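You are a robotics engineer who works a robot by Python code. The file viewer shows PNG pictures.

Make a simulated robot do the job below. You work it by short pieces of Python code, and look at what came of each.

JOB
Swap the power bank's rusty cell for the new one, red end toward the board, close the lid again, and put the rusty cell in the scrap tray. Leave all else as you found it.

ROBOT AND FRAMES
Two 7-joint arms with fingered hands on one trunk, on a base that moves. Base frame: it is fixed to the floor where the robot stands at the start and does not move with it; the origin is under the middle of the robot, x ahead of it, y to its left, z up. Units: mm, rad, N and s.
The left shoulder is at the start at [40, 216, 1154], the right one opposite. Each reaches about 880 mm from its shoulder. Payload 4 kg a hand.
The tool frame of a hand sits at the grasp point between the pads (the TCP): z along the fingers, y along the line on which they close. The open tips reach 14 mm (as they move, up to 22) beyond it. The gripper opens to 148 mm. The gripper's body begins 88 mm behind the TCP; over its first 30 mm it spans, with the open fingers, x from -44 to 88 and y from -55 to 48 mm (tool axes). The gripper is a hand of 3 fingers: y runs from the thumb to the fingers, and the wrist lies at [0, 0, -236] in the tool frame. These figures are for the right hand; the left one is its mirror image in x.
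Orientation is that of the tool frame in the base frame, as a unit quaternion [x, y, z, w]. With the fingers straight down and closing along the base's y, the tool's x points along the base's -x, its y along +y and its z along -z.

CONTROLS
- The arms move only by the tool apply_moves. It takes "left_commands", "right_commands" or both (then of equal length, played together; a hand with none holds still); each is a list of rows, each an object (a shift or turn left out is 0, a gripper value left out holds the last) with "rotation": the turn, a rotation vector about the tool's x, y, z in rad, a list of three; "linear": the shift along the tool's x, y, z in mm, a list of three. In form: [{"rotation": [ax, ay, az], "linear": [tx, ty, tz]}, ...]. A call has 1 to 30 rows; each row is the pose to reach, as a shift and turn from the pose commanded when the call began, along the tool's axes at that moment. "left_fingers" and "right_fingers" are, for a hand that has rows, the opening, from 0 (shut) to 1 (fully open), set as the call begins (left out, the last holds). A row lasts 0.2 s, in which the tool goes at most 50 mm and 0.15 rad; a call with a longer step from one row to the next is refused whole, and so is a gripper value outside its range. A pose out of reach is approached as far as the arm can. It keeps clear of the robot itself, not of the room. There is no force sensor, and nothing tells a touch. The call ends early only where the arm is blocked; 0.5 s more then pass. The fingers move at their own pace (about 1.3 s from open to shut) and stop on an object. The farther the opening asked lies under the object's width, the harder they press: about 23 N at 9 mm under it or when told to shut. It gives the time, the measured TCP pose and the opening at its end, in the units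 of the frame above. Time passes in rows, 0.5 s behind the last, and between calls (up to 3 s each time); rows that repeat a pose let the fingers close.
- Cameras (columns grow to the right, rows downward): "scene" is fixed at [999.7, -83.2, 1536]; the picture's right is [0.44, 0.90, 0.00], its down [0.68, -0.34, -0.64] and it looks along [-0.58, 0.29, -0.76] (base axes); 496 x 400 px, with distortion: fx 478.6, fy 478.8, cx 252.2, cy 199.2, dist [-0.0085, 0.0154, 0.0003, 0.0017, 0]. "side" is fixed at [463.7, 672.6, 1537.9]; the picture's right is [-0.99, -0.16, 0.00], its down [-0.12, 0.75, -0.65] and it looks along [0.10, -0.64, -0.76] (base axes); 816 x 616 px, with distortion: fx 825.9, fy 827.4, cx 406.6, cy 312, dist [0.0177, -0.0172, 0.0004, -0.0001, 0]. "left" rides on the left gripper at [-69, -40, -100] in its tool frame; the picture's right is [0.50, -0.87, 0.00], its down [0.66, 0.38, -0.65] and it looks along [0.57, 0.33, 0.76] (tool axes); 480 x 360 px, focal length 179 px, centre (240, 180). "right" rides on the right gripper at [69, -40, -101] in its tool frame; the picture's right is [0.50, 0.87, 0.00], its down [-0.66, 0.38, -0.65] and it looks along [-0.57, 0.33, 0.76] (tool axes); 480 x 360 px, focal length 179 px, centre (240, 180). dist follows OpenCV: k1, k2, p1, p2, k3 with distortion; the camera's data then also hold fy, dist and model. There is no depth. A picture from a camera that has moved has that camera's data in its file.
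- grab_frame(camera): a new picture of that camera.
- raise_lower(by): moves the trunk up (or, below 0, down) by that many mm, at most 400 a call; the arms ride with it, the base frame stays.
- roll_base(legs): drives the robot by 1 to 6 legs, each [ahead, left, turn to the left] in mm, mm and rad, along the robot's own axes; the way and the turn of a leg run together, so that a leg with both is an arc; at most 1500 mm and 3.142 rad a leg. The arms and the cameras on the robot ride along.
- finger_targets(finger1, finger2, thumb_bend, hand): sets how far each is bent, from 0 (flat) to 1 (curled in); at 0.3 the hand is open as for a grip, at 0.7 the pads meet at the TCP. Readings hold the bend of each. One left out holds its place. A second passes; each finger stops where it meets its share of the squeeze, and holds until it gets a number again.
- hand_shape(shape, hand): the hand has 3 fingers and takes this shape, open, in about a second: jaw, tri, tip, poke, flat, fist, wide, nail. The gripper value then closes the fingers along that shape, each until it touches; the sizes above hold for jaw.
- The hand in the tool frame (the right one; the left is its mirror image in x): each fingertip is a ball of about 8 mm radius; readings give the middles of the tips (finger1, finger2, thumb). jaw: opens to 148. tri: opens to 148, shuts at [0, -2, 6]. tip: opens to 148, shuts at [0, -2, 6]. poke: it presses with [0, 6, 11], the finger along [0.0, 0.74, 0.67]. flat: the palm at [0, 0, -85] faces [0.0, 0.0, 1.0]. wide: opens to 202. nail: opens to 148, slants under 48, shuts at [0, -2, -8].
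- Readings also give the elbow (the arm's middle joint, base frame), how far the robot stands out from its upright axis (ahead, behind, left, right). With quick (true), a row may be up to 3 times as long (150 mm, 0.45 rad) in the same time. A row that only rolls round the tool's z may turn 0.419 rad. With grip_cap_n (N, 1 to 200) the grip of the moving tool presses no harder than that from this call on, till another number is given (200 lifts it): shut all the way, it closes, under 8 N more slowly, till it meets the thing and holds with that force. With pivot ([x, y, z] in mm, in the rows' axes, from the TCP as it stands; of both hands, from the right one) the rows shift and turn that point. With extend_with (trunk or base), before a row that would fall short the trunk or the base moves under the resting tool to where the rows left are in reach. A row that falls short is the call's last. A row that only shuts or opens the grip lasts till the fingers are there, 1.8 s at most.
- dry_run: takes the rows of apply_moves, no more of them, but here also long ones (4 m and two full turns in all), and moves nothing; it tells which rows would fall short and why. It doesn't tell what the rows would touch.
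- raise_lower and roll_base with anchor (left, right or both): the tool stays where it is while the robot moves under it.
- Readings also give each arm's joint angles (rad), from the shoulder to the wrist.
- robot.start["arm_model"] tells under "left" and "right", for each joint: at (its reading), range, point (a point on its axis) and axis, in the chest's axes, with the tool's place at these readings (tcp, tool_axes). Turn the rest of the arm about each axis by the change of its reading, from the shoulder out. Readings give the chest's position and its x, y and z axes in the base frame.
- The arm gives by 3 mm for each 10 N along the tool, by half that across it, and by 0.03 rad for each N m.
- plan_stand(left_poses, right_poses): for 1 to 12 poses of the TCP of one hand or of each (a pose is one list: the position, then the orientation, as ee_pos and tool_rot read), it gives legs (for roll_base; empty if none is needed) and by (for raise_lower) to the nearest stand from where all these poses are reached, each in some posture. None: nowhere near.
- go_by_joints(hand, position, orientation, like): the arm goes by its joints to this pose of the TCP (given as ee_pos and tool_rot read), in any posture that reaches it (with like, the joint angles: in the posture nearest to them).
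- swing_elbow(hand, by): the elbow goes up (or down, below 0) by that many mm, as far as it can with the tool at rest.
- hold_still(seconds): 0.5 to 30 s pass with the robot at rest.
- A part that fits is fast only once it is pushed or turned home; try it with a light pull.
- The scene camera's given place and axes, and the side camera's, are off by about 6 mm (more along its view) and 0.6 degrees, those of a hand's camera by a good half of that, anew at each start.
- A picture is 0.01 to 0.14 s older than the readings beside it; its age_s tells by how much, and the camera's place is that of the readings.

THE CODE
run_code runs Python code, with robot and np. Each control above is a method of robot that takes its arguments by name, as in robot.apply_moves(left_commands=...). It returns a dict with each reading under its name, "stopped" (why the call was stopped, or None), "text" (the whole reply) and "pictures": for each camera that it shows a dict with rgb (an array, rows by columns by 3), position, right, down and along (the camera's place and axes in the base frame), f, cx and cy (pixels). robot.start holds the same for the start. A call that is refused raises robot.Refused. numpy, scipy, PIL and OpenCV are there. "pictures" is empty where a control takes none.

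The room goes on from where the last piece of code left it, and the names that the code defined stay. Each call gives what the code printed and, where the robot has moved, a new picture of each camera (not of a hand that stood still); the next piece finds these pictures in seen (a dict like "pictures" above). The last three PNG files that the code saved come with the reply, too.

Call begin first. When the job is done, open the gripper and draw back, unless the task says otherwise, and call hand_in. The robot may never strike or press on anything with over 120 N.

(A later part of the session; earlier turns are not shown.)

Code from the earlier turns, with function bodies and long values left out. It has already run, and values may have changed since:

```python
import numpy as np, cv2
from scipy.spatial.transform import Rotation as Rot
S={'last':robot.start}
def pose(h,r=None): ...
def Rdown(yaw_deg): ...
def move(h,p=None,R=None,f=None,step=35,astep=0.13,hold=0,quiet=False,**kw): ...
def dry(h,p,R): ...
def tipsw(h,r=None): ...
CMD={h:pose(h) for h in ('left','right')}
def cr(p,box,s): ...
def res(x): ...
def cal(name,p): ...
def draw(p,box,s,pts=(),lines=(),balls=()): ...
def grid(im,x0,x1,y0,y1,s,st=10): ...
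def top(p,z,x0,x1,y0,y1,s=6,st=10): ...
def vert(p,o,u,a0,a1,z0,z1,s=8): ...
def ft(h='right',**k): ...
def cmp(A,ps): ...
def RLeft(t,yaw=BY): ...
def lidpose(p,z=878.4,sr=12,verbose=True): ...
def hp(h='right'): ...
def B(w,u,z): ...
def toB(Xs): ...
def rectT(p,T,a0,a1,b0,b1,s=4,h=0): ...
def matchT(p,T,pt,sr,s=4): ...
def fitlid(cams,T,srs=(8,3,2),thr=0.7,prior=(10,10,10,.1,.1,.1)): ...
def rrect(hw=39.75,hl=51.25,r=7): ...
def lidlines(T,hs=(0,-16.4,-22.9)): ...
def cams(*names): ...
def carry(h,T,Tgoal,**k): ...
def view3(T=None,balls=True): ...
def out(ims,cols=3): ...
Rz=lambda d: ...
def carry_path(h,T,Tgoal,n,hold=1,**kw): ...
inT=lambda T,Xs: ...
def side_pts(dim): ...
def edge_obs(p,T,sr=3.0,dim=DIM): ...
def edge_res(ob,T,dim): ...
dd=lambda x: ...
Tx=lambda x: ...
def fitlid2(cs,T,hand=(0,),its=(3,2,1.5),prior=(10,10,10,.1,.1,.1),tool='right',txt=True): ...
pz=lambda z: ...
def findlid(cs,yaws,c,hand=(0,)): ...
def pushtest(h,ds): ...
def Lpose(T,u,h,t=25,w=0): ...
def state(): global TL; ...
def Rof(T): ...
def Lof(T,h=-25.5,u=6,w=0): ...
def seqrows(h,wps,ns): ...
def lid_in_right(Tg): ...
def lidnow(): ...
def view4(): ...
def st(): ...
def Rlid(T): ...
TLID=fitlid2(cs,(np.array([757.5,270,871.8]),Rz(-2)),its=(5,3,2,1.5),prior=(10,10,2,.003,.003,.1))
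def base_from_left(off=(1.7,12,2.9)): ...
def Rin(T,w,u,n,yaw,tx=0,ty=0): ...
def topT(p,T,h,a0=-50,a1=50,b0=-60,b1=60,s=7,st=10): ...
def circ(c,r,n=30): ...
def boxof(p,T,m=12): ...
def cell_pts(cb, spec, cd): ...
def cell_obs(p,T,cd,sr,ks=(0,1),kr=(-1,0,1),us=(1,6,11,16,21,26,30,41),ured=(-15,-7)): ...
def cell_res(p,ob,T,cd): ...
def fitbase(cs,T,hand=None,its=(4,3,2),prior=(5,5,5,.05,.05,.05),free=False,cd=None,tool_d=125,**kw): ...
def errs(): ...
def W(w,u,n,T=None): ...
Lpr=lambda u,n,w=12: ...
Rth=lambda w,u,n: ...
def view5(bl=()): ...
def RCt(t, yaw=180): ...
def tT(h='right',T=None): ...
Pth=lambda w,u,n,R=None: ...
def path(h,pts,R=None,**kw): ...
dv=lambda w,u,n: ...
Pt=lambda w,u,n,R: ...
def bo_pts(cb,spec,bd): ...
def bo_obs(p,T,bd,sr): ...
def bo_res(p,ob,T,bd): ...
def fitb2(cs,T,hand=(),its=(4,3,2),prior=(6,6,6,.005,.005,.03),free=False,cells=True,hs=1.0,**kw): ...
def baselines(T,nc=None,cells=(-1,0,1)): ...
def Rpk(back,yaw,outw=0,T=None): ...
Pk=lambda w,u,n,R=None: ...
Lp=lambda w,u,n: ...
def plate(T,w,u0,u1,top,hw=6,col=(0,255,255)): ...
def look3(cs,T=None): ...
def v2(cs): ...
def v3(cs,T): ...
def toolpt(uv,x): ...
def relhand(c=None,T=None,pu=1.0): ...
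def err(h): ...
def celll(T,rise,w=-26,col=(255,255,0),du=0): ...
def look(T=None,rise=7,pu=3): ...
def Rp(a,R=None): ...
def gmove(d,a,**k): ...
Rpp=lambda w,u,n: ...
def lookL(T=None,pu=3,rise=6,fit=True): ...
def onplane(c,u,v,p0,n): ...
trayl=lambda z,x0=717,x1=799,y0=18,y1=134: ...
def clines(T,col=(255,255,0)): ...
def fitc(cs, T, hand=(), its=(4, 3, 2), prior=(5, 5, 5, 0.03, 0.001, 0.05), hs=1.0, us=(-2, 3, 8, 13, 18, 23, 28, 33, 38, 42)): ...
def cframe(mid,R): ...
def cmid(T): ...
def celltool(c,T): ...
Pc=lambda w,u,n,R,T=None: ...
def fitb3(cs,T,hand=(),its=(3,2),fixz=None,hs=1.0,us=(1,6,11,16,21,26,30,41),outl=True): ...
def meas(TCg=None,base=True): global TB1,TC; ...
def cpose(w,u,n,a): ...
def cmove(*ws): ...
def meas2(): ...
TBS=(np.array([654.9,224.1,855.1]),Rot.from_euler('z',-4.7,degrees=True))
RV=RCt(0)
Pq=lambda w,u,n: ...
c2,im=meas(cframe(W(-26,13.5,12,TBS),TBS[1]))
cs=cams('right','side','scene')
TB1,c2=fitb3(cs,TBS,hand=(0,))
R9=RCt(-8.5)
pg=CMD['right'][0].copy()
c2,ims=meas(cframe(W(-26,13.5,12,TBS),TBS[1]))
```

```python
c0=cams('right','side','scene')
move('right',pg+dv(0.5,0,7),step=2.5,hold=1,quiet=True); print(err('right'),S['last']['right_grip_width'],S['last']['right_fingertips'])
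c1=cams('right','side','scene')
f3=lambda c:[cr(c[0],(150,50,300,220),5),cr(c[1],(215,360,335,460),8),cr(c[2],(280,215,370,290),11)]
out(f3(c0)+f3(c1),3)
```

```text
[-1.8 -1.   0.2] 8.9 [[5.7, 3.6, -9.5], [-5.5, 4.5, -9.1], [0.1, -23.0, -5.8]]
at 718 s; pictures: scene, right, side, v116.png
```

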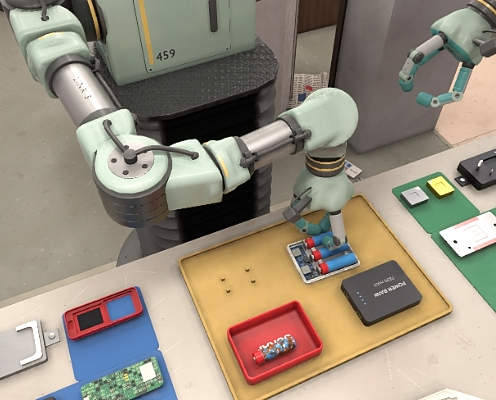

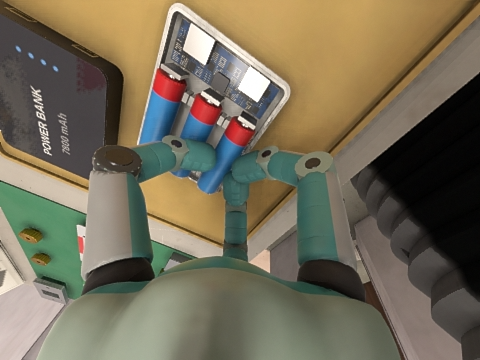

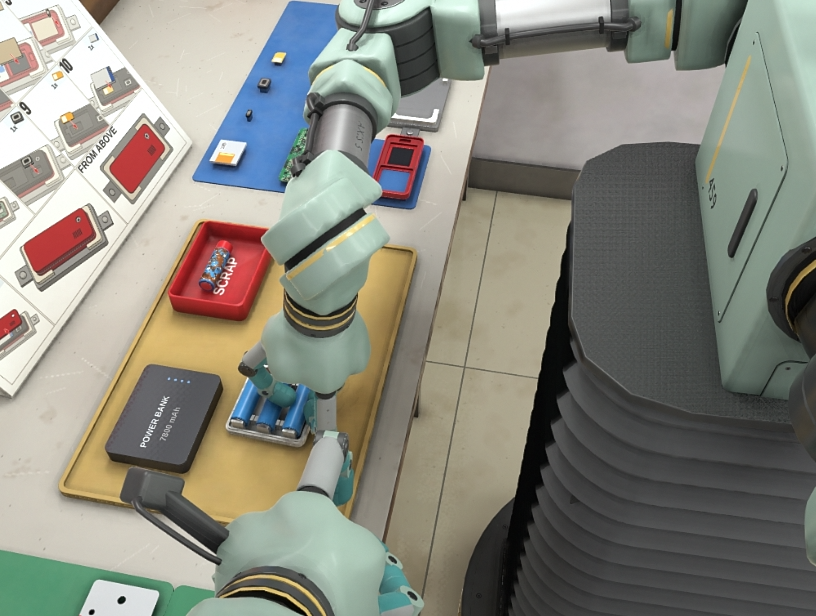

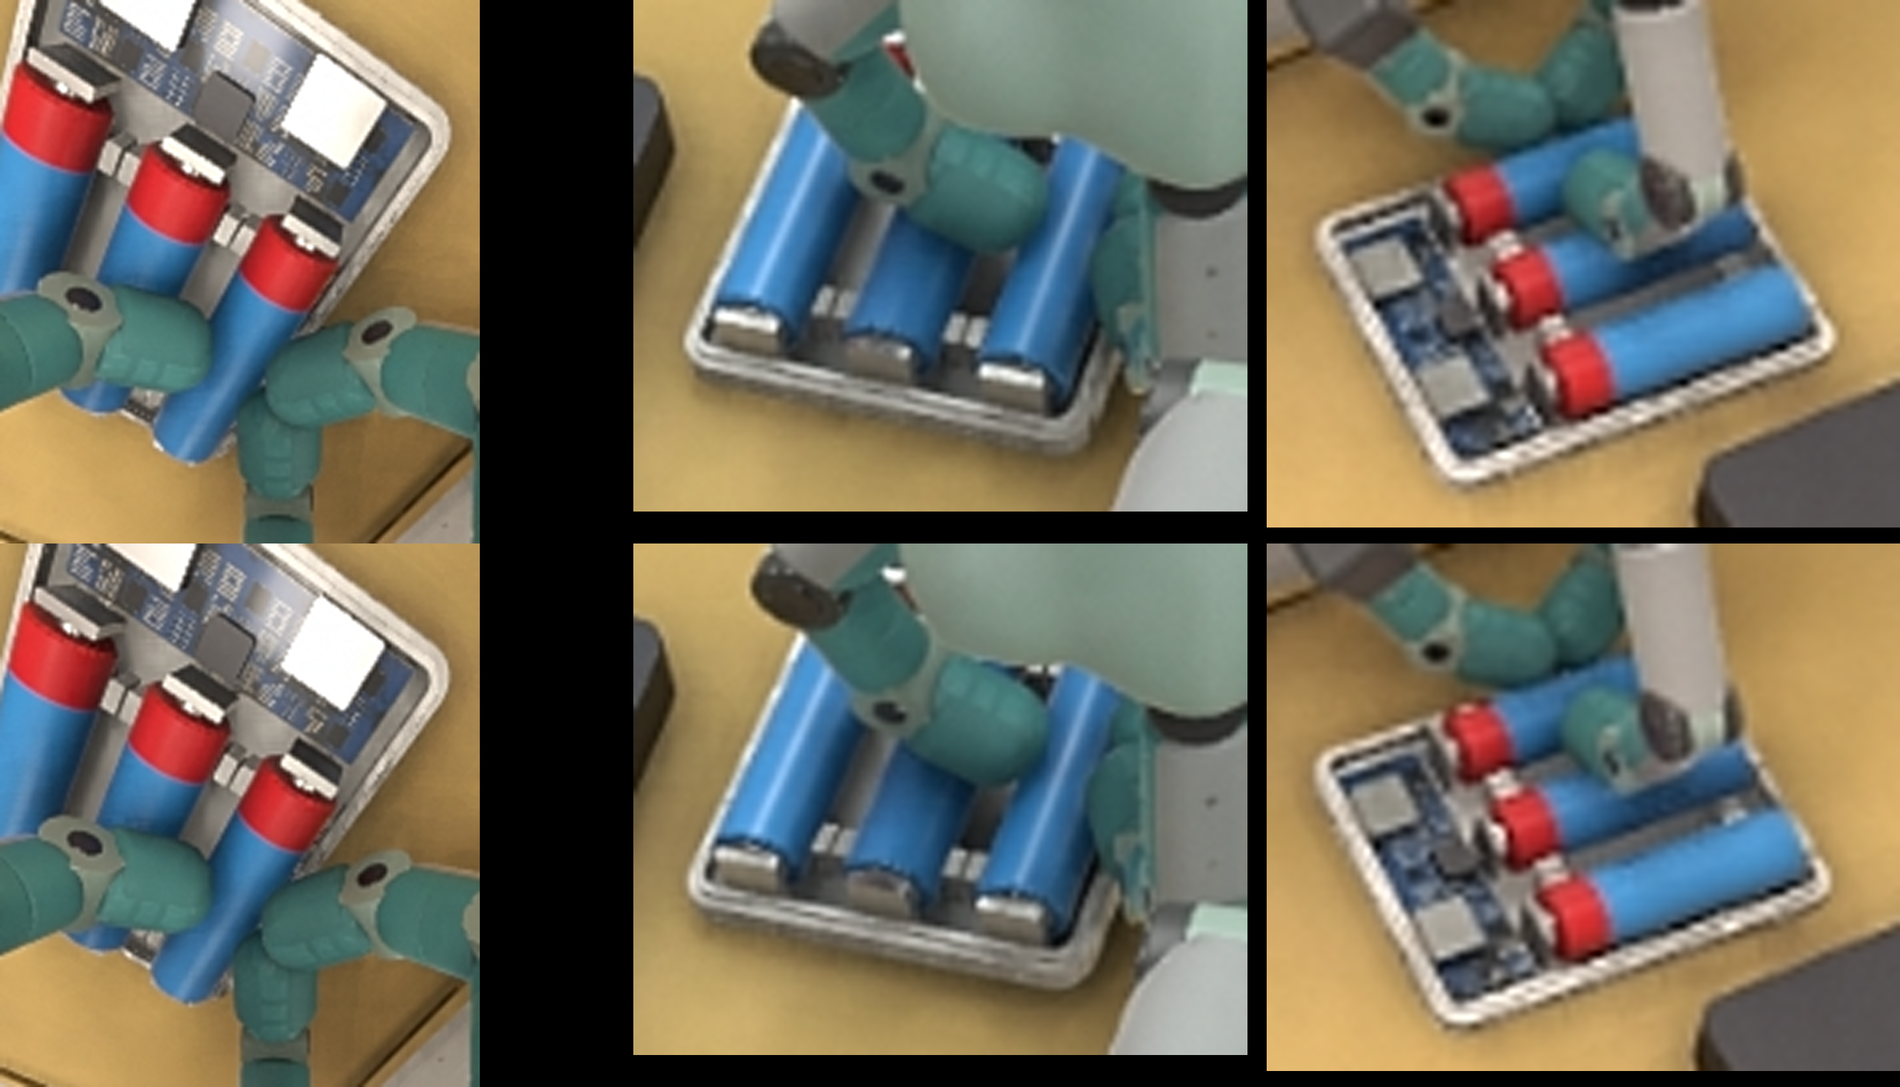

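```python
move('right',pg+dv(0.5,0,2),step=2,hold=1,quiet=True)
move('right',f=0.16,hold=3,quiet=True)
move('right',pg+dv(0,0,25),step=5,quiet=True)
move('right',W(-26,5,85),RV,quiet=True)
robot.hand_shape(shape='tri',hand='right')
move('right',f=0.0,hold=6,quiet=True)
cs=cams('right','side','scene')
TB1,c2=fitb3(cs,TBS,hand=(0,),its=(4,3,2))
TBS=(np.array([TB1[0][0],TB1[0][1],855.1]),TB1[1]); RV=RCt(0)
out([draw(c2[0],(140,30,290,200),5,lines=baselines(TB1)),draw(c2[1],(215,340,340,455),8,lines=baselines(TB1)),draw(c2[2],(280,215,370,290),11,lines=baselines(TB1))],3)
```

```text
base [650.32 223.09 855.39] yaw -5.19 n [50, 45, 50] [44, 11, 40] med 0.42 hand [[-0.7, 2.9, -0.9]]
at 730 s; pictures: scene, right, side, v117.png
```

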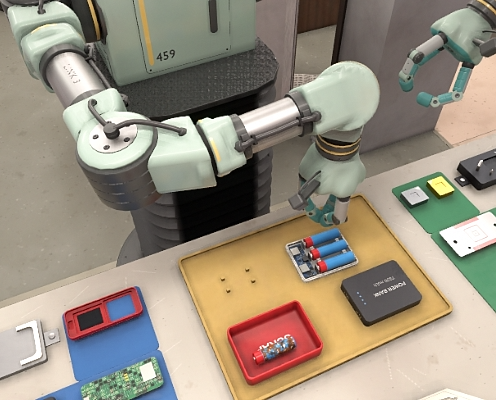

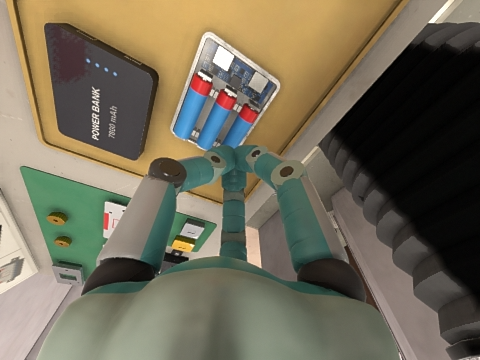

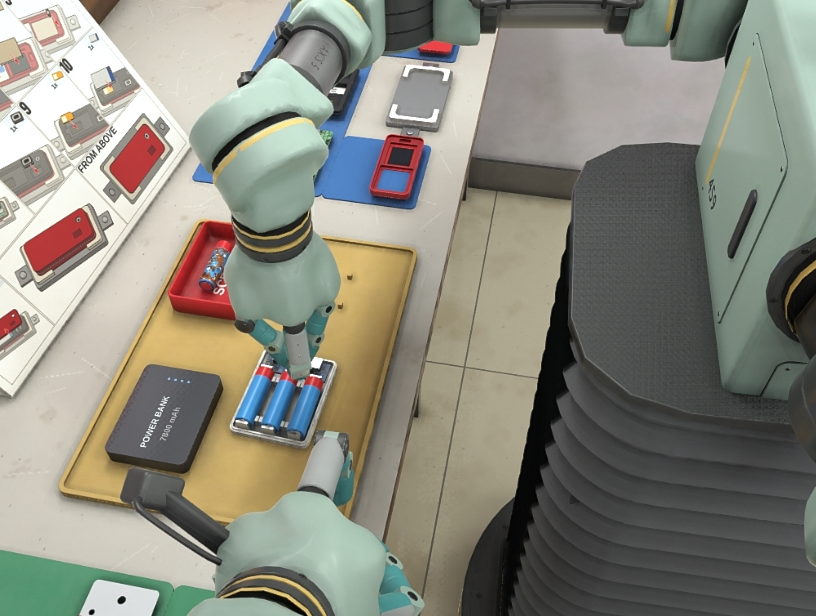

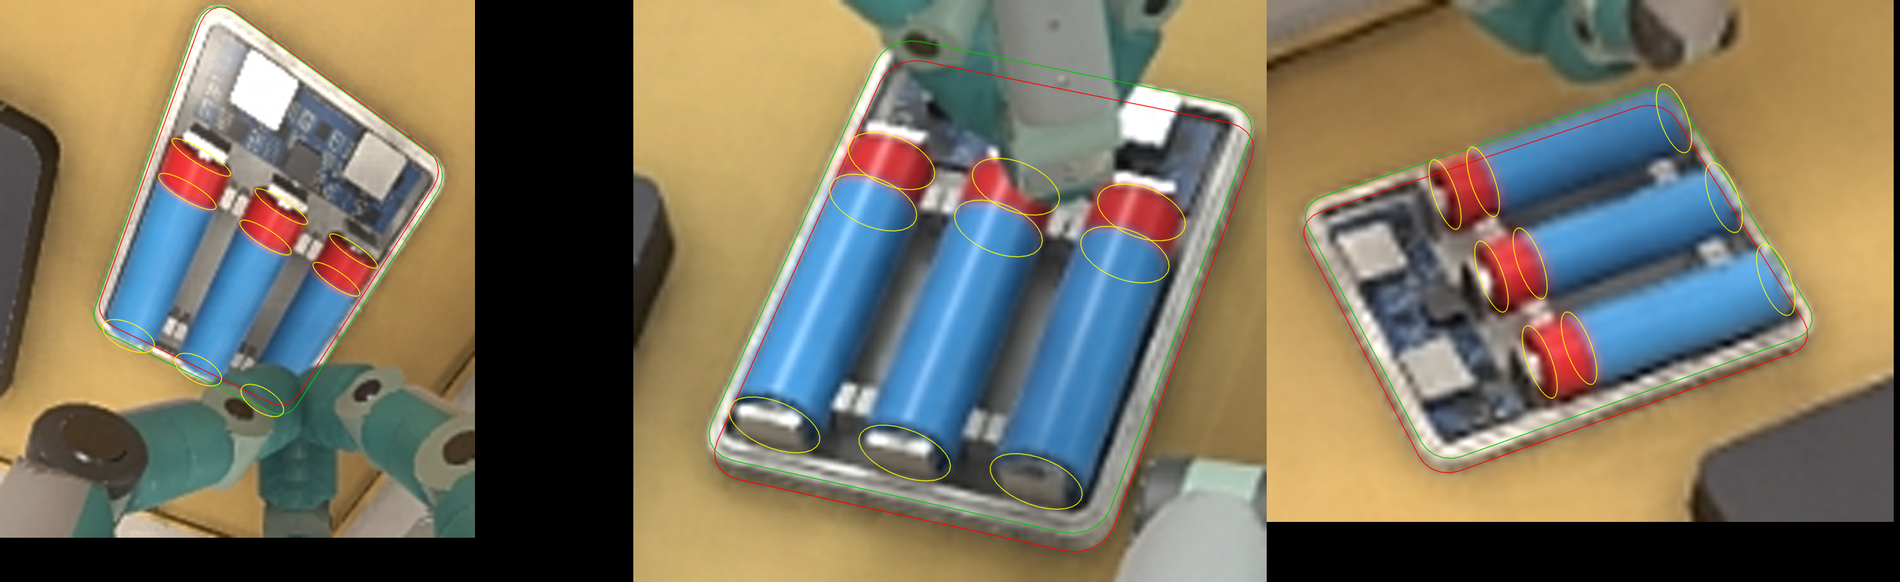

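```python
for u in (-3,29,13):
    move('right',Pq(-26.3,u,36),RV,step=12,quiet=True)
    path('right',[Pq(-26.3,u,n) for n in (31,27,23,20,17.5,17.5,17.5,17.5)]); print(u,err('right'))
    path('right',[Pq(-26.3,u,n) for n in (21,25,29,36)])
move('right',W(-10,-30,100),RV,quiet=True)
cs=cams('right','side','scene')
TB1,c2=fitb3(cs,TBS,hand=(0,),its=(4,3,2))
for k in(-1,0,1):
    T,_=fitc(c2,cframe(W(26*k,13.5,12,TB1),TB1[1]),prior=(3,3,3,.03,.001,.03),its=(3,2))
    print(k,inT(TB1,cmid(T)),TB1[1].inv().apply(T[1].apply([0,1,0])).round(3))
out([cr(c2[0],(140,50,290,200),5),cr(c2[1],(215,340,345,455),8),cr(c2[2],(280,215,370,290),11)],3)
```

```text
right p [620.7 221.9 890.4] err [-0.368 -1.039 12.   ] rerr [-0.    -0.003  0.001] w 0.0 bend [0.71, 0.71, 0.7]
-3 [-0.3 -1.1 12. ]
right p [621.8 223.3 897.7] err [0.732 0.361 0.8  ] rerr [-0.001  0.001  0.003] w 0.0 bend [0.71, 0.71, 0.7]
right p [624.1 254.6 889.9] err [ 0.138 -0.208 11.5  ] rerr [ 0.001 -0.004  0.004] w 0.0 bend [0.71, 0.71, 0.7]
29 [ 0.2 -0.2 11.5]
right p [625.3 255.6 896.8] err [ 1.338  0.792 -0.1  ] rerr [-0.001  0.004  0.004] w 0.0 bend [0.71, 0.71, 0.7]
right p [622.  238.8 889. ] err [-0.515 -0.074 10.6  ] rerr [ 0.003 -0.006  0.001] w 0.0 bend [0.71, 0.71, 0.7]
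13 [-0.5 -0.1 10.6]
right p [622.7 238.5 897.6] err [ 0.185 -0.374  0.7  ] rerr [-0.001  0.001  0.004] w 0.0 bend [0.71, 0.71, 0.7]
base [650.82 223.67 855.44] yaw -5.4 n [42, 45, 50] [31, 27, 40] med 0.58 hand [[-0.5, -0.3, 2.8]]
cell mid [626.23  238.739 866.748] axis [0.084 0.996 0.001] n [10, 27, 28] med 0.56 hand []
-1 [-25.9  12.7  11.3] [-0.011  1.     0.001]
cell mid [652.066 236.545 867.218] axis [0.087 0.996 0.019] n [18, 26, 27] med 0.45 hand []
0 [ 0.  12.9 11.8] [-0.007  1.     0.019]
cell mid [678.042 234.034 866.715] axis [0.09  0.996 0.01 ] n [29, 27, 28] med 0.43 hand []
1 [26.1 12.9 11.3] [-0.005  1.     0.01 ]
at 743 s; pictures: scene, right, side, v118.png
```

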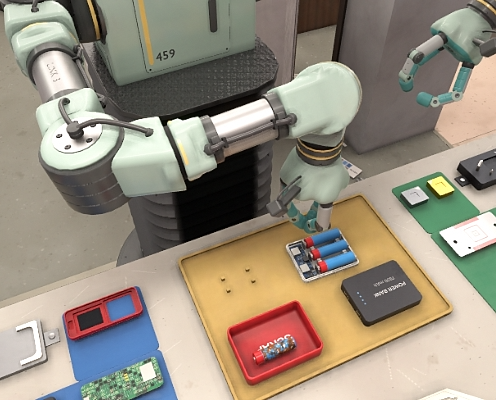

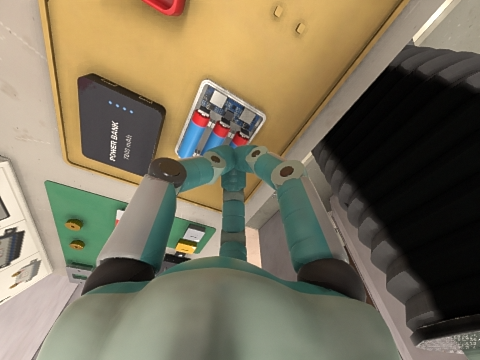

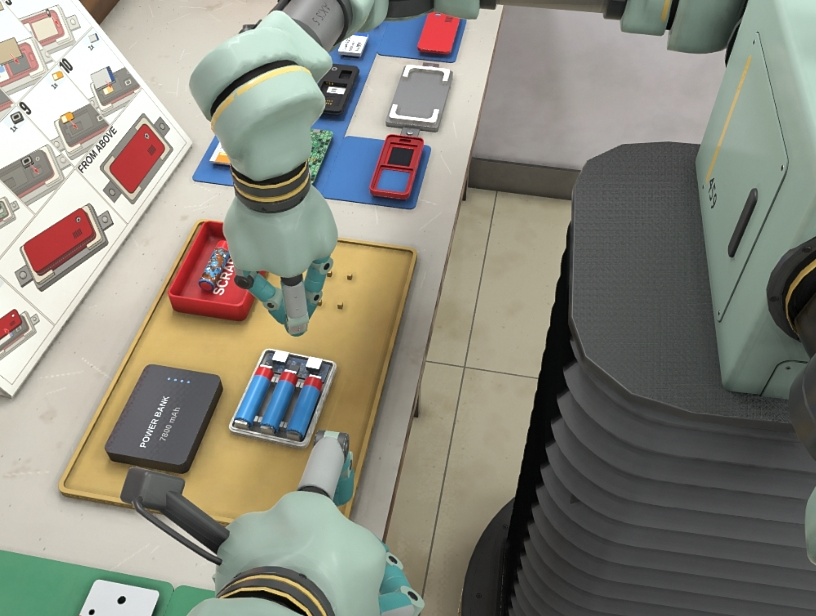

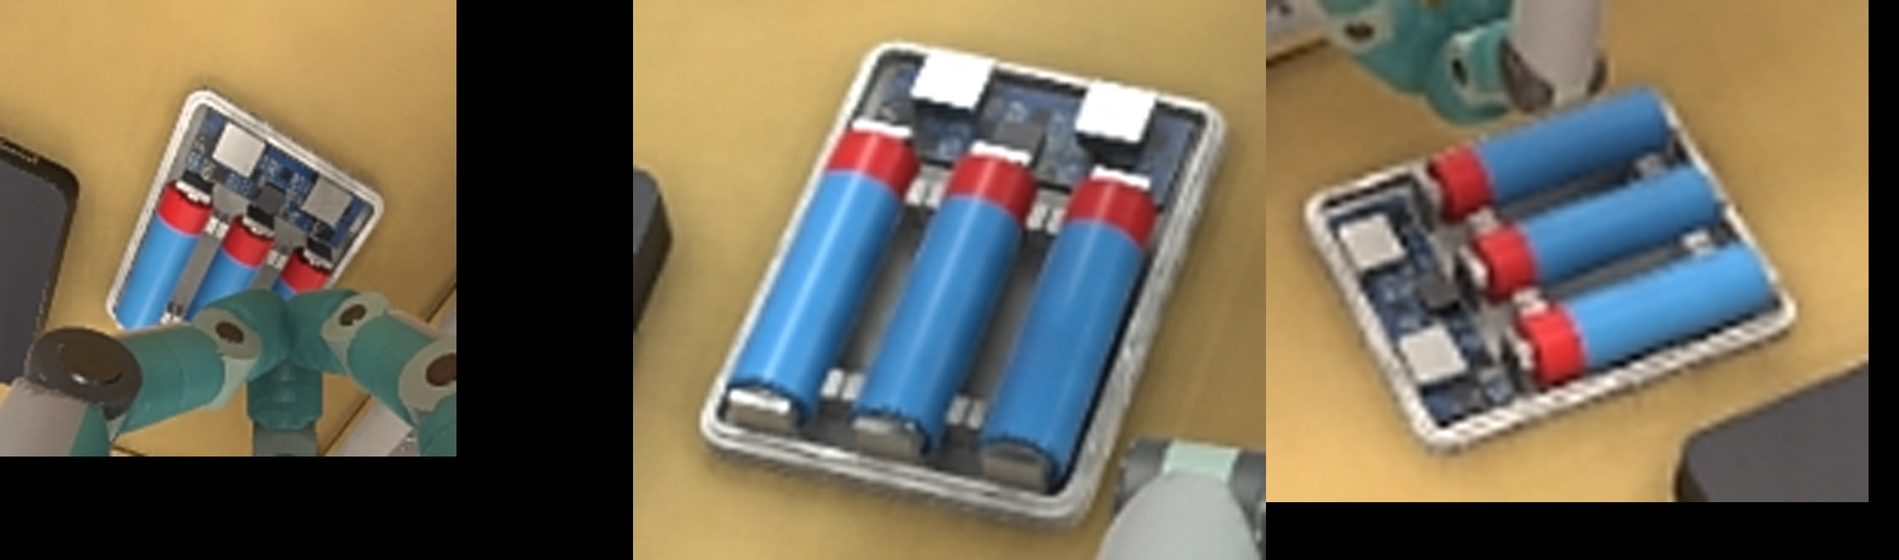

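```python
TBS=(np.array([650.8,223.7,855.1]),Rot.from_euler('z',-5.35,degrees=True))
print(TLID[0],TLID[1].as_euler('xyz',degrees=True))
RL=Rdown(90-2.8)
pL=TLID[0]+TLID[1].apply([0,-6,0])
dry('right',pL+[0,0,70],RL); dry('right',pL,RL)
```

```text
[757.177 266.41  872.46 ] [ 0.006  0.076 -2.779]
every row is in reach
right fingertips at the last pose, as now bent (base frame): [[754.0, 263.0, 937.0], [764.0, 262.0, 937.0], [757.0, 254.0, 938.0]]
every row is in reach
right fingertips at the last pose, as now bent (base frame): [[754.0, 263.0, 867.0], [763.0, 262.0, 867.0], [757.0, 254.0, 868.0]]
at 743 s; pictures: scene, side
```

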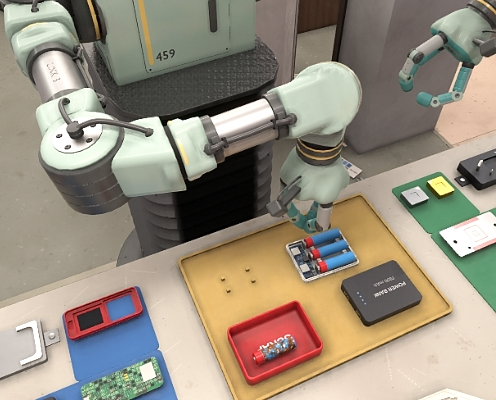

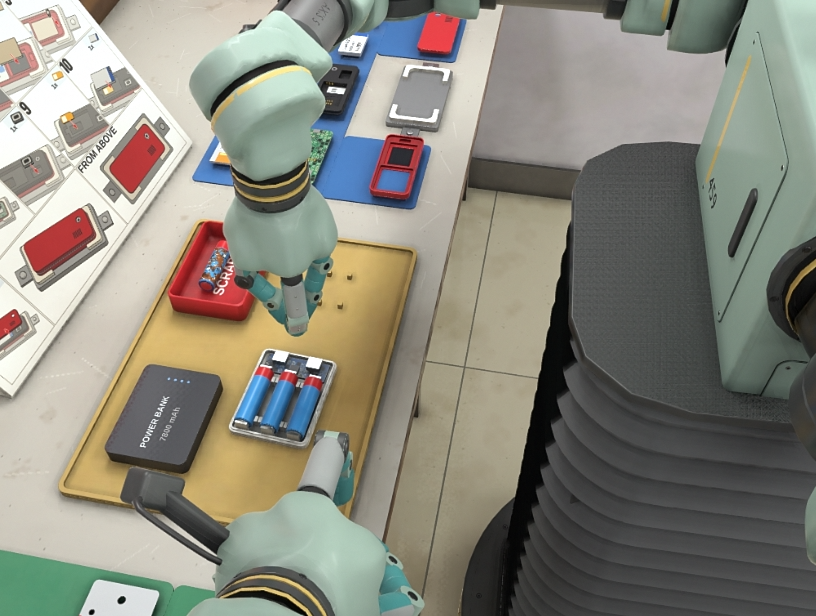

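```python
move('right',np.array([700,230,975.]),Rdown(130),quiet=True)
move('right',pL+[0,0,45],RL,f=0.78,hold=3)
print(S['last']['right_fingertips'],S['last']['right_joint angles'])
cs=cams('right','side','scene')
TL=fitlid2(cs,TLID,hand=(0,))
p,R=pose('right'); print('tcp in lid',inT(TL,p),[inT(TL,x) for x in tipsw('right')])
out([draw(cs[0],(100,30,400,300),3,lines=lidlines(TL,(0,-16.4))),draw(cs[1],(70,310,260,490),5,lines=lidlines(TL,(0,-16.4))),draw(cs[2],(320,230,450,345),7,lines=lidlines(TL,(0,-16.4)))],3)
```

```text
right p [757.  260.6 919.5] err [0.114 0.183 2.041] rerr [-0.004 -0.002 -0.001] w 113.1 bend [0.39, 0.39, 0.4]
[[56.3, 32.8, 5.7], [-56.2, 32.8, 5.1], [0.3, -66.3, 5.6]] [1.499, -0.269, -1.353, 0.667, -2.489, 2.04, 1.855]
lid [756.848 267.044 871.802] rpy [ 0.11   0.176 -2.7  ] n [89, 74, 78] 11 med 0.17 hand [-1.236  0.294 -0.237]
tcp in lid [ 0.3 -6.3 47.7] [array([-55.9,  26.6,  41.5]), array([56.6, 26.3, 42.7]), array([ -0.2, -72.7,  42.5])]
at 748 s; pictures: scene, right, side, v119.png
```

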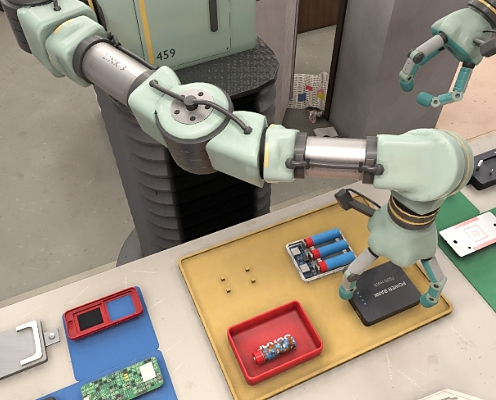

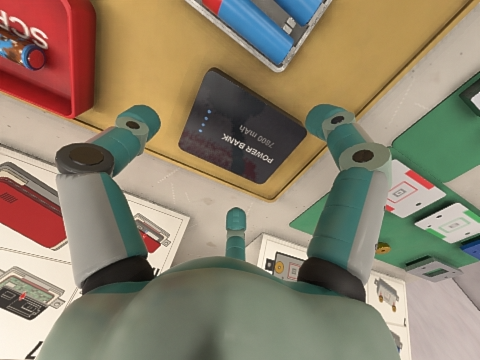

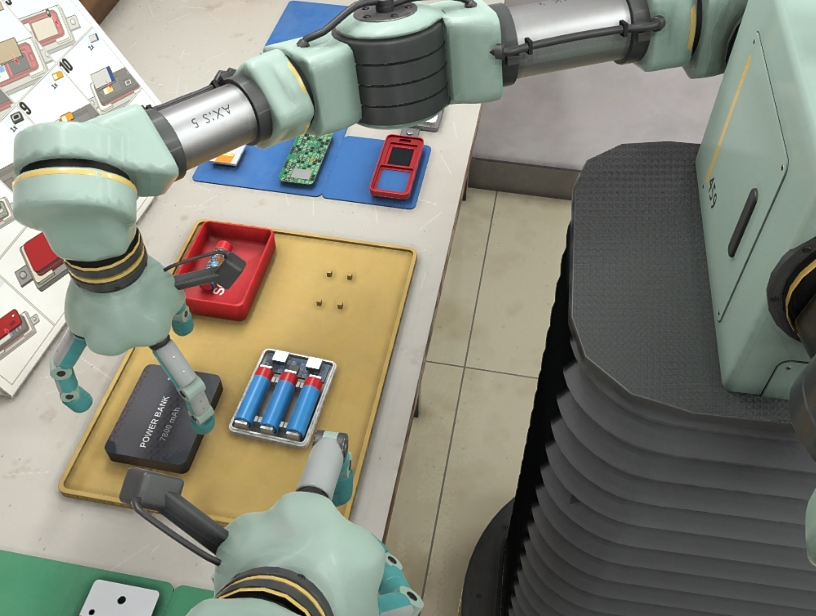

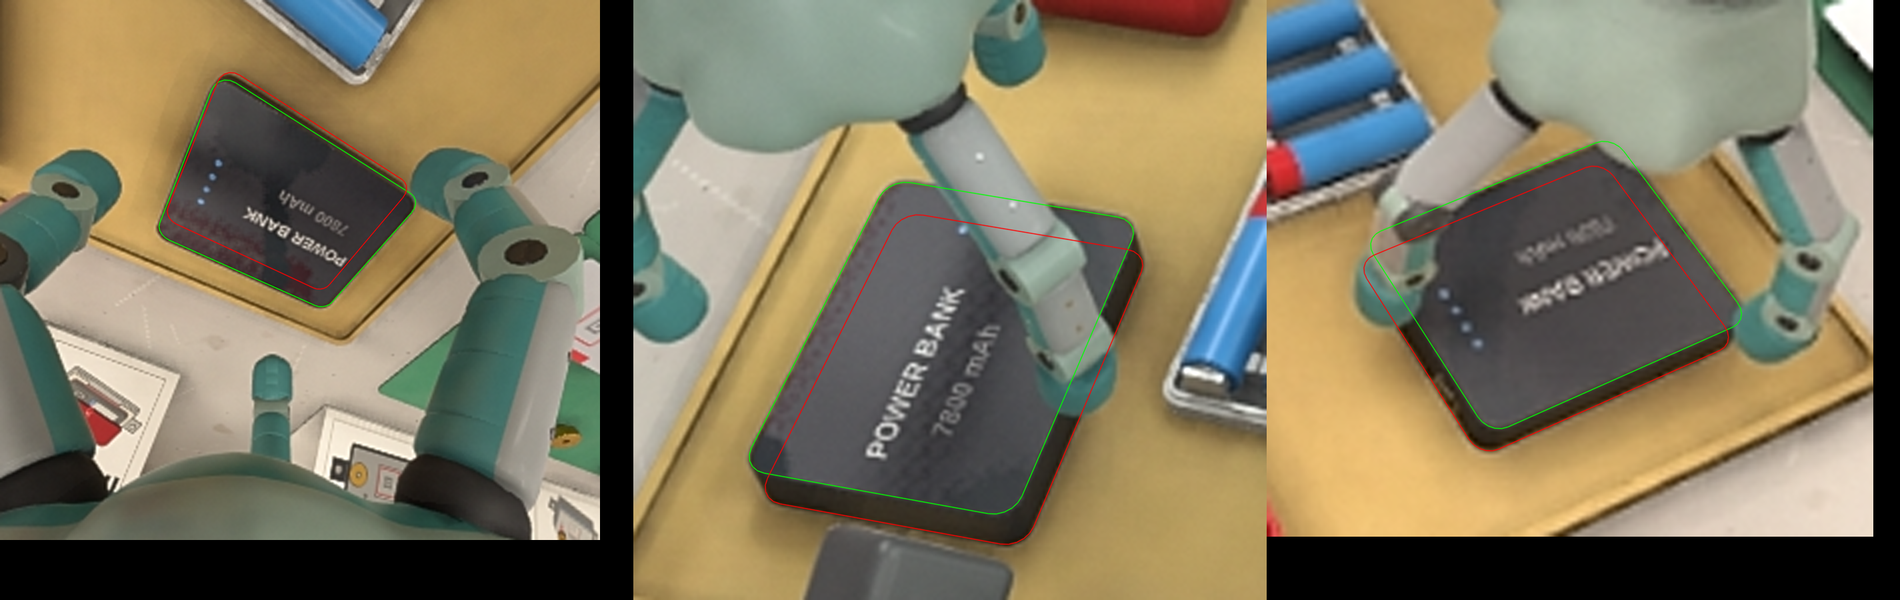

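```python
pL=TL[0]+TL[1].apply([0.4,-5,0]); RL=Rdown(90-2.7)
move('right',np.array([pL[0],pL[1],880.]),RL,step=10,quiet=True)
move('right',np.array([pL[0],pL[1],871.]),RL,step=4,hold=1)
move('right',f=0.0,hold=6); print(S['last']['right_fingertips'])
cs=cams('right','side','scene')
TL=fitlid2(cs,TL,hand=(0,))
move('right',CMD['right'][0]+[0,0,14],step=4,hold=1); print(S['last']['right_fingertips'])
cs=cams('right','side','scene')
TL=fitlid2(cs,(TL[0]+[0,0,14],TL[1]),hand=(0,))
p,R=pose('right'); print('tcp in lid',inT(TL,p),[inT(TL,x) for x in tipsw('right')])
out([draw(cs[0],(100,30,400,300),3,lines=lidlines(TL,(0,-16.4))),draw(cs[1],(70,310,260,490),5,lines=lidlines(TL,(0,-16.4))),draw(cs[2],(320,230,450,345),7,lines=lidlines(TL,(0,-16.4)))],3)
```

```text
right p [757.9 261.9 871.3] err [ 0.888 -0.131  0.3  ] rerr [-0.004  0.    -0.001] w 113.1 bend [0.39, 0.39, 0.4]
right p [757.8 261.9 871.1] err [ 0.788 -0.131  0.1  ] rerr [-0.004  0.    -0.003] w 87.0 bend [0.47, 0.47, 0.46]
[[45.6, 24.9, 5.5], [-45.3, 25.5, 6.6], [0.9, -52.0, 5.8]]
lid [757.294 266.81  871.859] rpy [ 0.19   0.127 -2.845] n [72, 47, 25] 11 med 0.18 hand [-1.591  0.94  -1.318]
right p [756.4 263.  885.9] err [-0.612  0.969  0.9  ] rerr [-0.002 -0.002 -0.003] w 86.8 bend [0.47, 0.47, 0.46]
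[[45.1, 24.8, 5.9], [-45.3, 25.5, 6.6], [0.9, -52.0, 5.8]]
lid [756.575 267.174 885.742] rpy [ 0.361  0.267 -2.846] n [58, 31, 6] 11 med 0.11 hand [-1.176  0.288 -0.661]
tcp in lid [ 0.  -4.2  0.2] [array([-45. ,  20.6,  -6.2]), array([45.4, 21.3, -6.3]), array([ -0.8, -56.2,  -5.2])]
at 754 s; pictures: scene, right, side, v120.png
```

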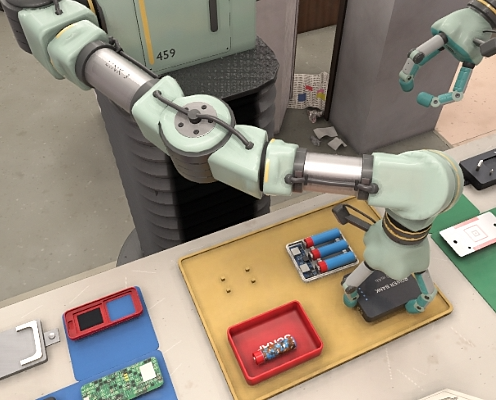

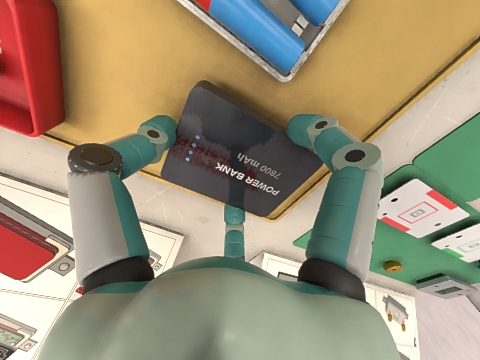

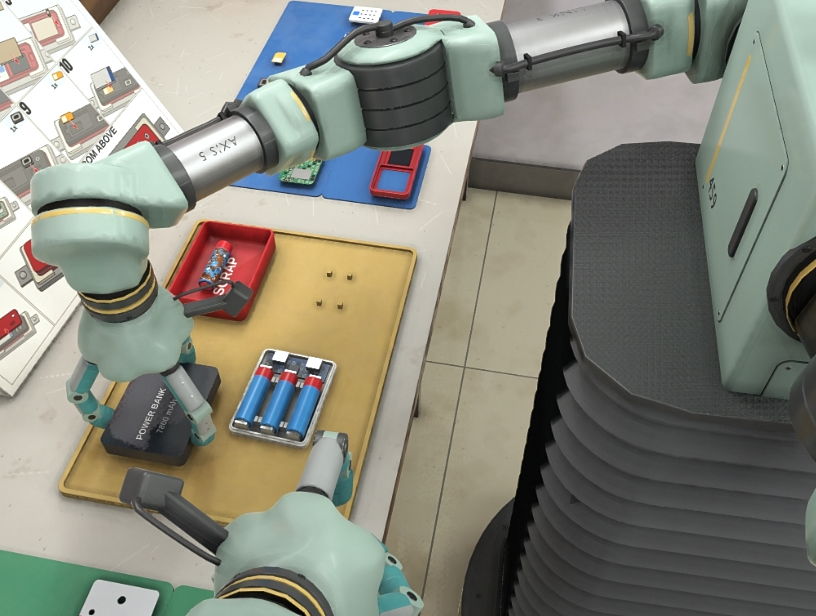

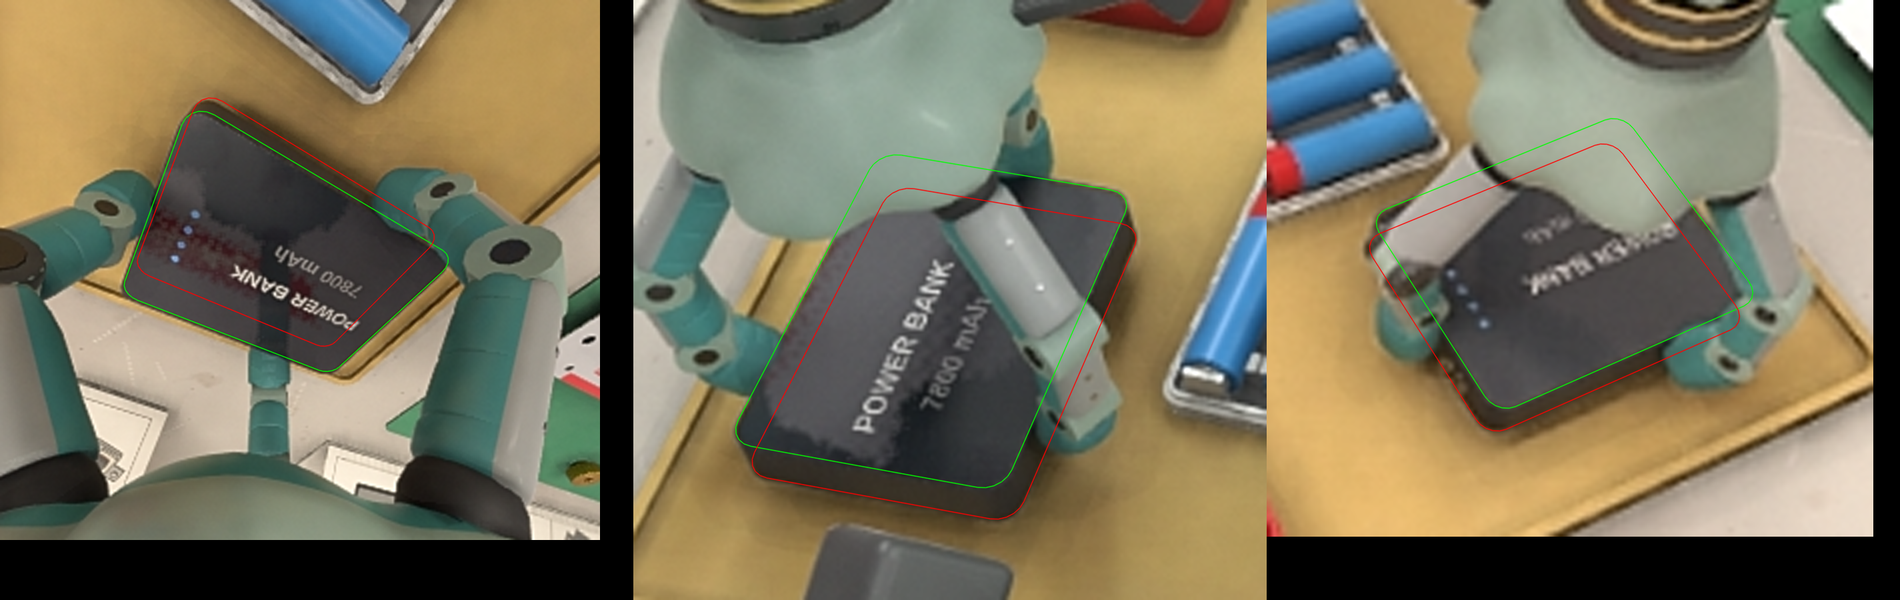

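```python
carry('right',TL,(TL[0]*[1,1,0]+[0,0,912],TL[1]),step=12,quiet=True); TL=(TL[0]*[1,1,0]+[0,0,912],TL[1])
G=lambda z,d=(0,0),dy=0:(TBS[0]*[1,1,0]+[0,0,z]+TBS[1].apply([d[0],d[1],0]),TBS[1]*Rot.from_euler('z',dy,degrees=True))
carry('right',TL,G(912),step=18,quiet=True); TL=G(912)
carry_path('right',TL,G(896),4); TL=G(896)
cs=cams('right','side','scene')
TL=fitlid2(cs,TL,hand=(0,))
print('lid in base',inT(TBS,TL[0]),(TBS[1].inv()*TL[1]).as_euler('xyz',degrees=True))
bl=lambda:baselines(TBS,cells=())
out([draw(cs[0],(100,20,360,260),3,lines=lidlines(TL,(0,-16.4))+bl()),draw(cs[1],(195,300,365,470),5,lines=lidlines(TL,(0,-16.4))+bl()),draw(cs[2],(265,195,385,300),8,lines=lidlines(TL,(0,-16.4))+bl())],3)
```

```text
right p [651.5 217.5 897.2] err [ 0.486 -1.038  1.906] rerr [-0.001  0.004 -0.001] w 86.0 bend [0.46, 0.47, 0.47]
lid [651.836 223.458 897.052] rpy [-1.383 -0.513 -5.495] n [64, 35, 10] 11 med 0.27 hand [ 0.481 -0.228 -0.595]
lid in base [ 1.1 -0.1 42. ] [-1.383 -0.513 -0.145]
at 759 s; pictures: scene, right, side, v121.png
```

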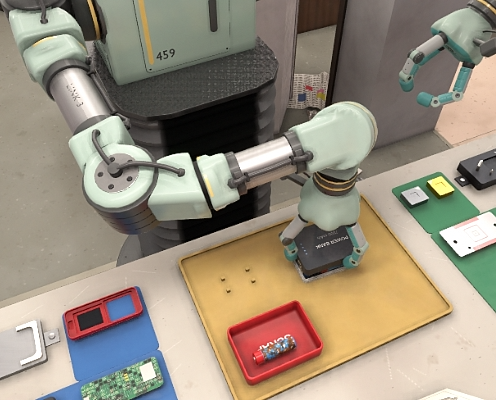

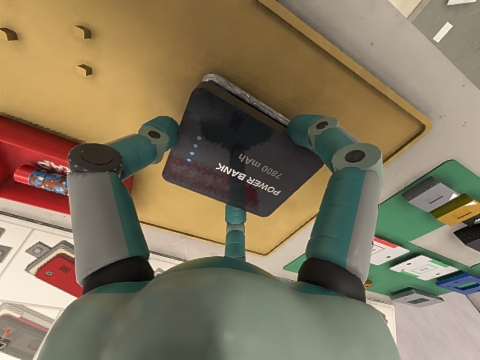

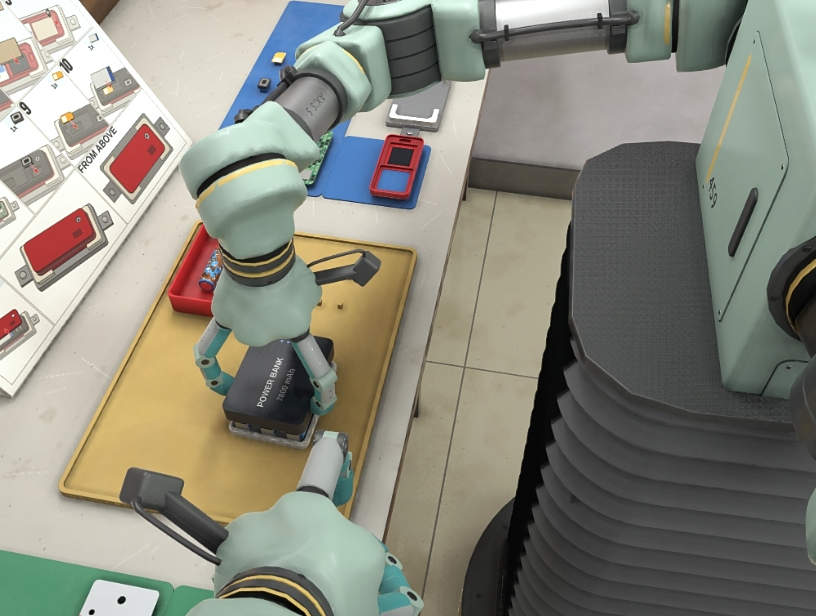

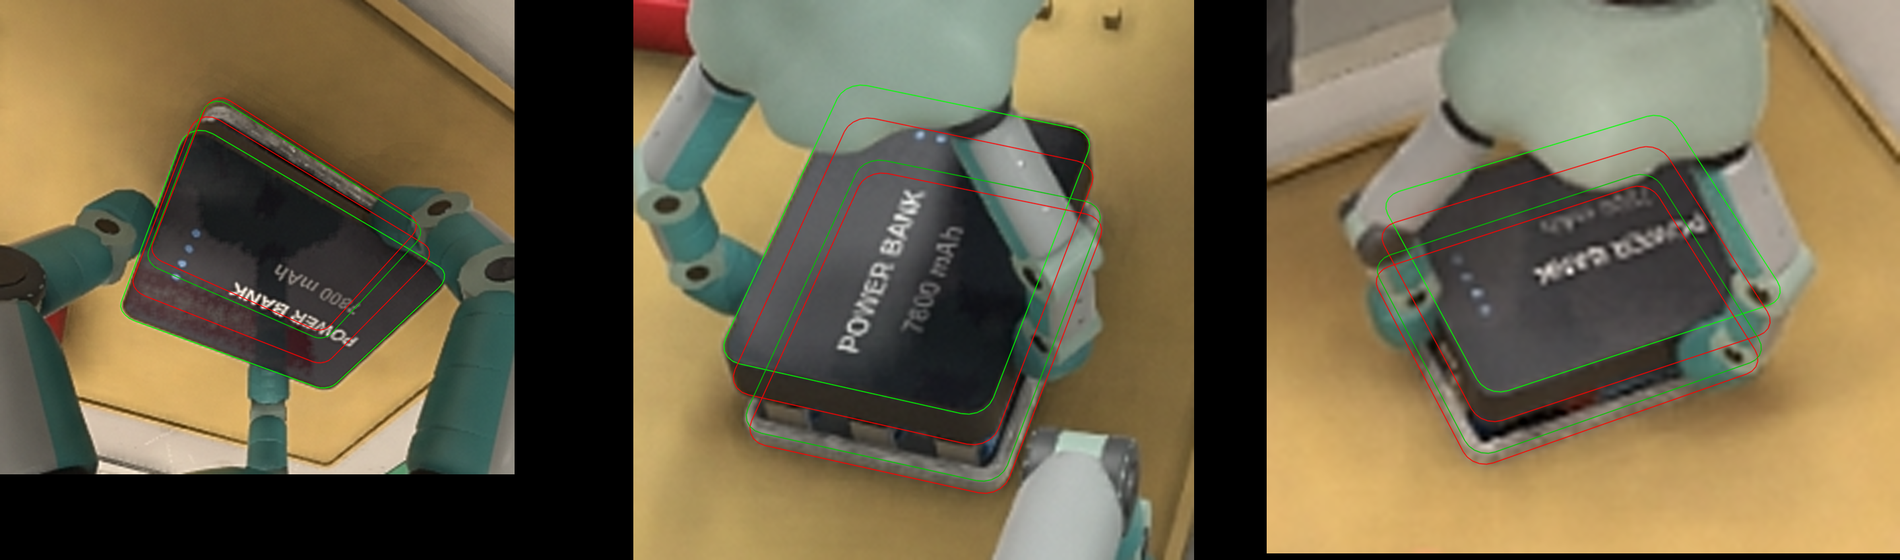

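```python
def lidm(T):
    global TL
    cs=cams('right','side','scene')
    TL=fitlid2(cs,T,hand=(0,))
    print('  lid in base',inT(TBS,TL[0]),(TBS[1].inv()*TL[1]).as_euler('xyz',degrees=True).round(2),'err',err('right'),S['last']['right_fingertips'])
    L=lidlines(TL,(0,-16.4))+[(a,(0,255,255)) for a,_ in bl()]
    return cs,[draw(cs[0],(170,60,320,150),6,lines=L),draw(cs[1],(210,370,350,465),7,lines=L),draw(cs[2],(275,225,375,295),10,lines=L),cr(cs[0],(170,60,320,150),6),cr(cs[1],(210,370,350,465),7),cr(cs[2],(275,225,375,295),10)]
carry_path('right',TL,G(890.5),4)
cs,im=lidm(G(890.5)); out(im,3)
```

```text
right p [651.  216.9 889.2] err [ 1.021 -1.923  0.575] rerr [-0.006  0.001 -0.004] w 85.9 bend [0.46, 0.46, 0.47]
lid [652.113 222.364 888.654] rpy [ 0.587  0.472 -5.113] n [77, 27, 31] 11 med 0.22 hand [ 1.424 -2.702 -2.378]
  lid in base [ 1.4 -1.2 33.6] [0.59 0.47 0.24] err [ 1.2 -1.8  0.6] [[44.8, 26.1, 5.7], [-44.7, 26.3, 5.9], [-0.6, -51.2, 5.3]]
at 760 s; pictures: scene, right, side, v122.png
```

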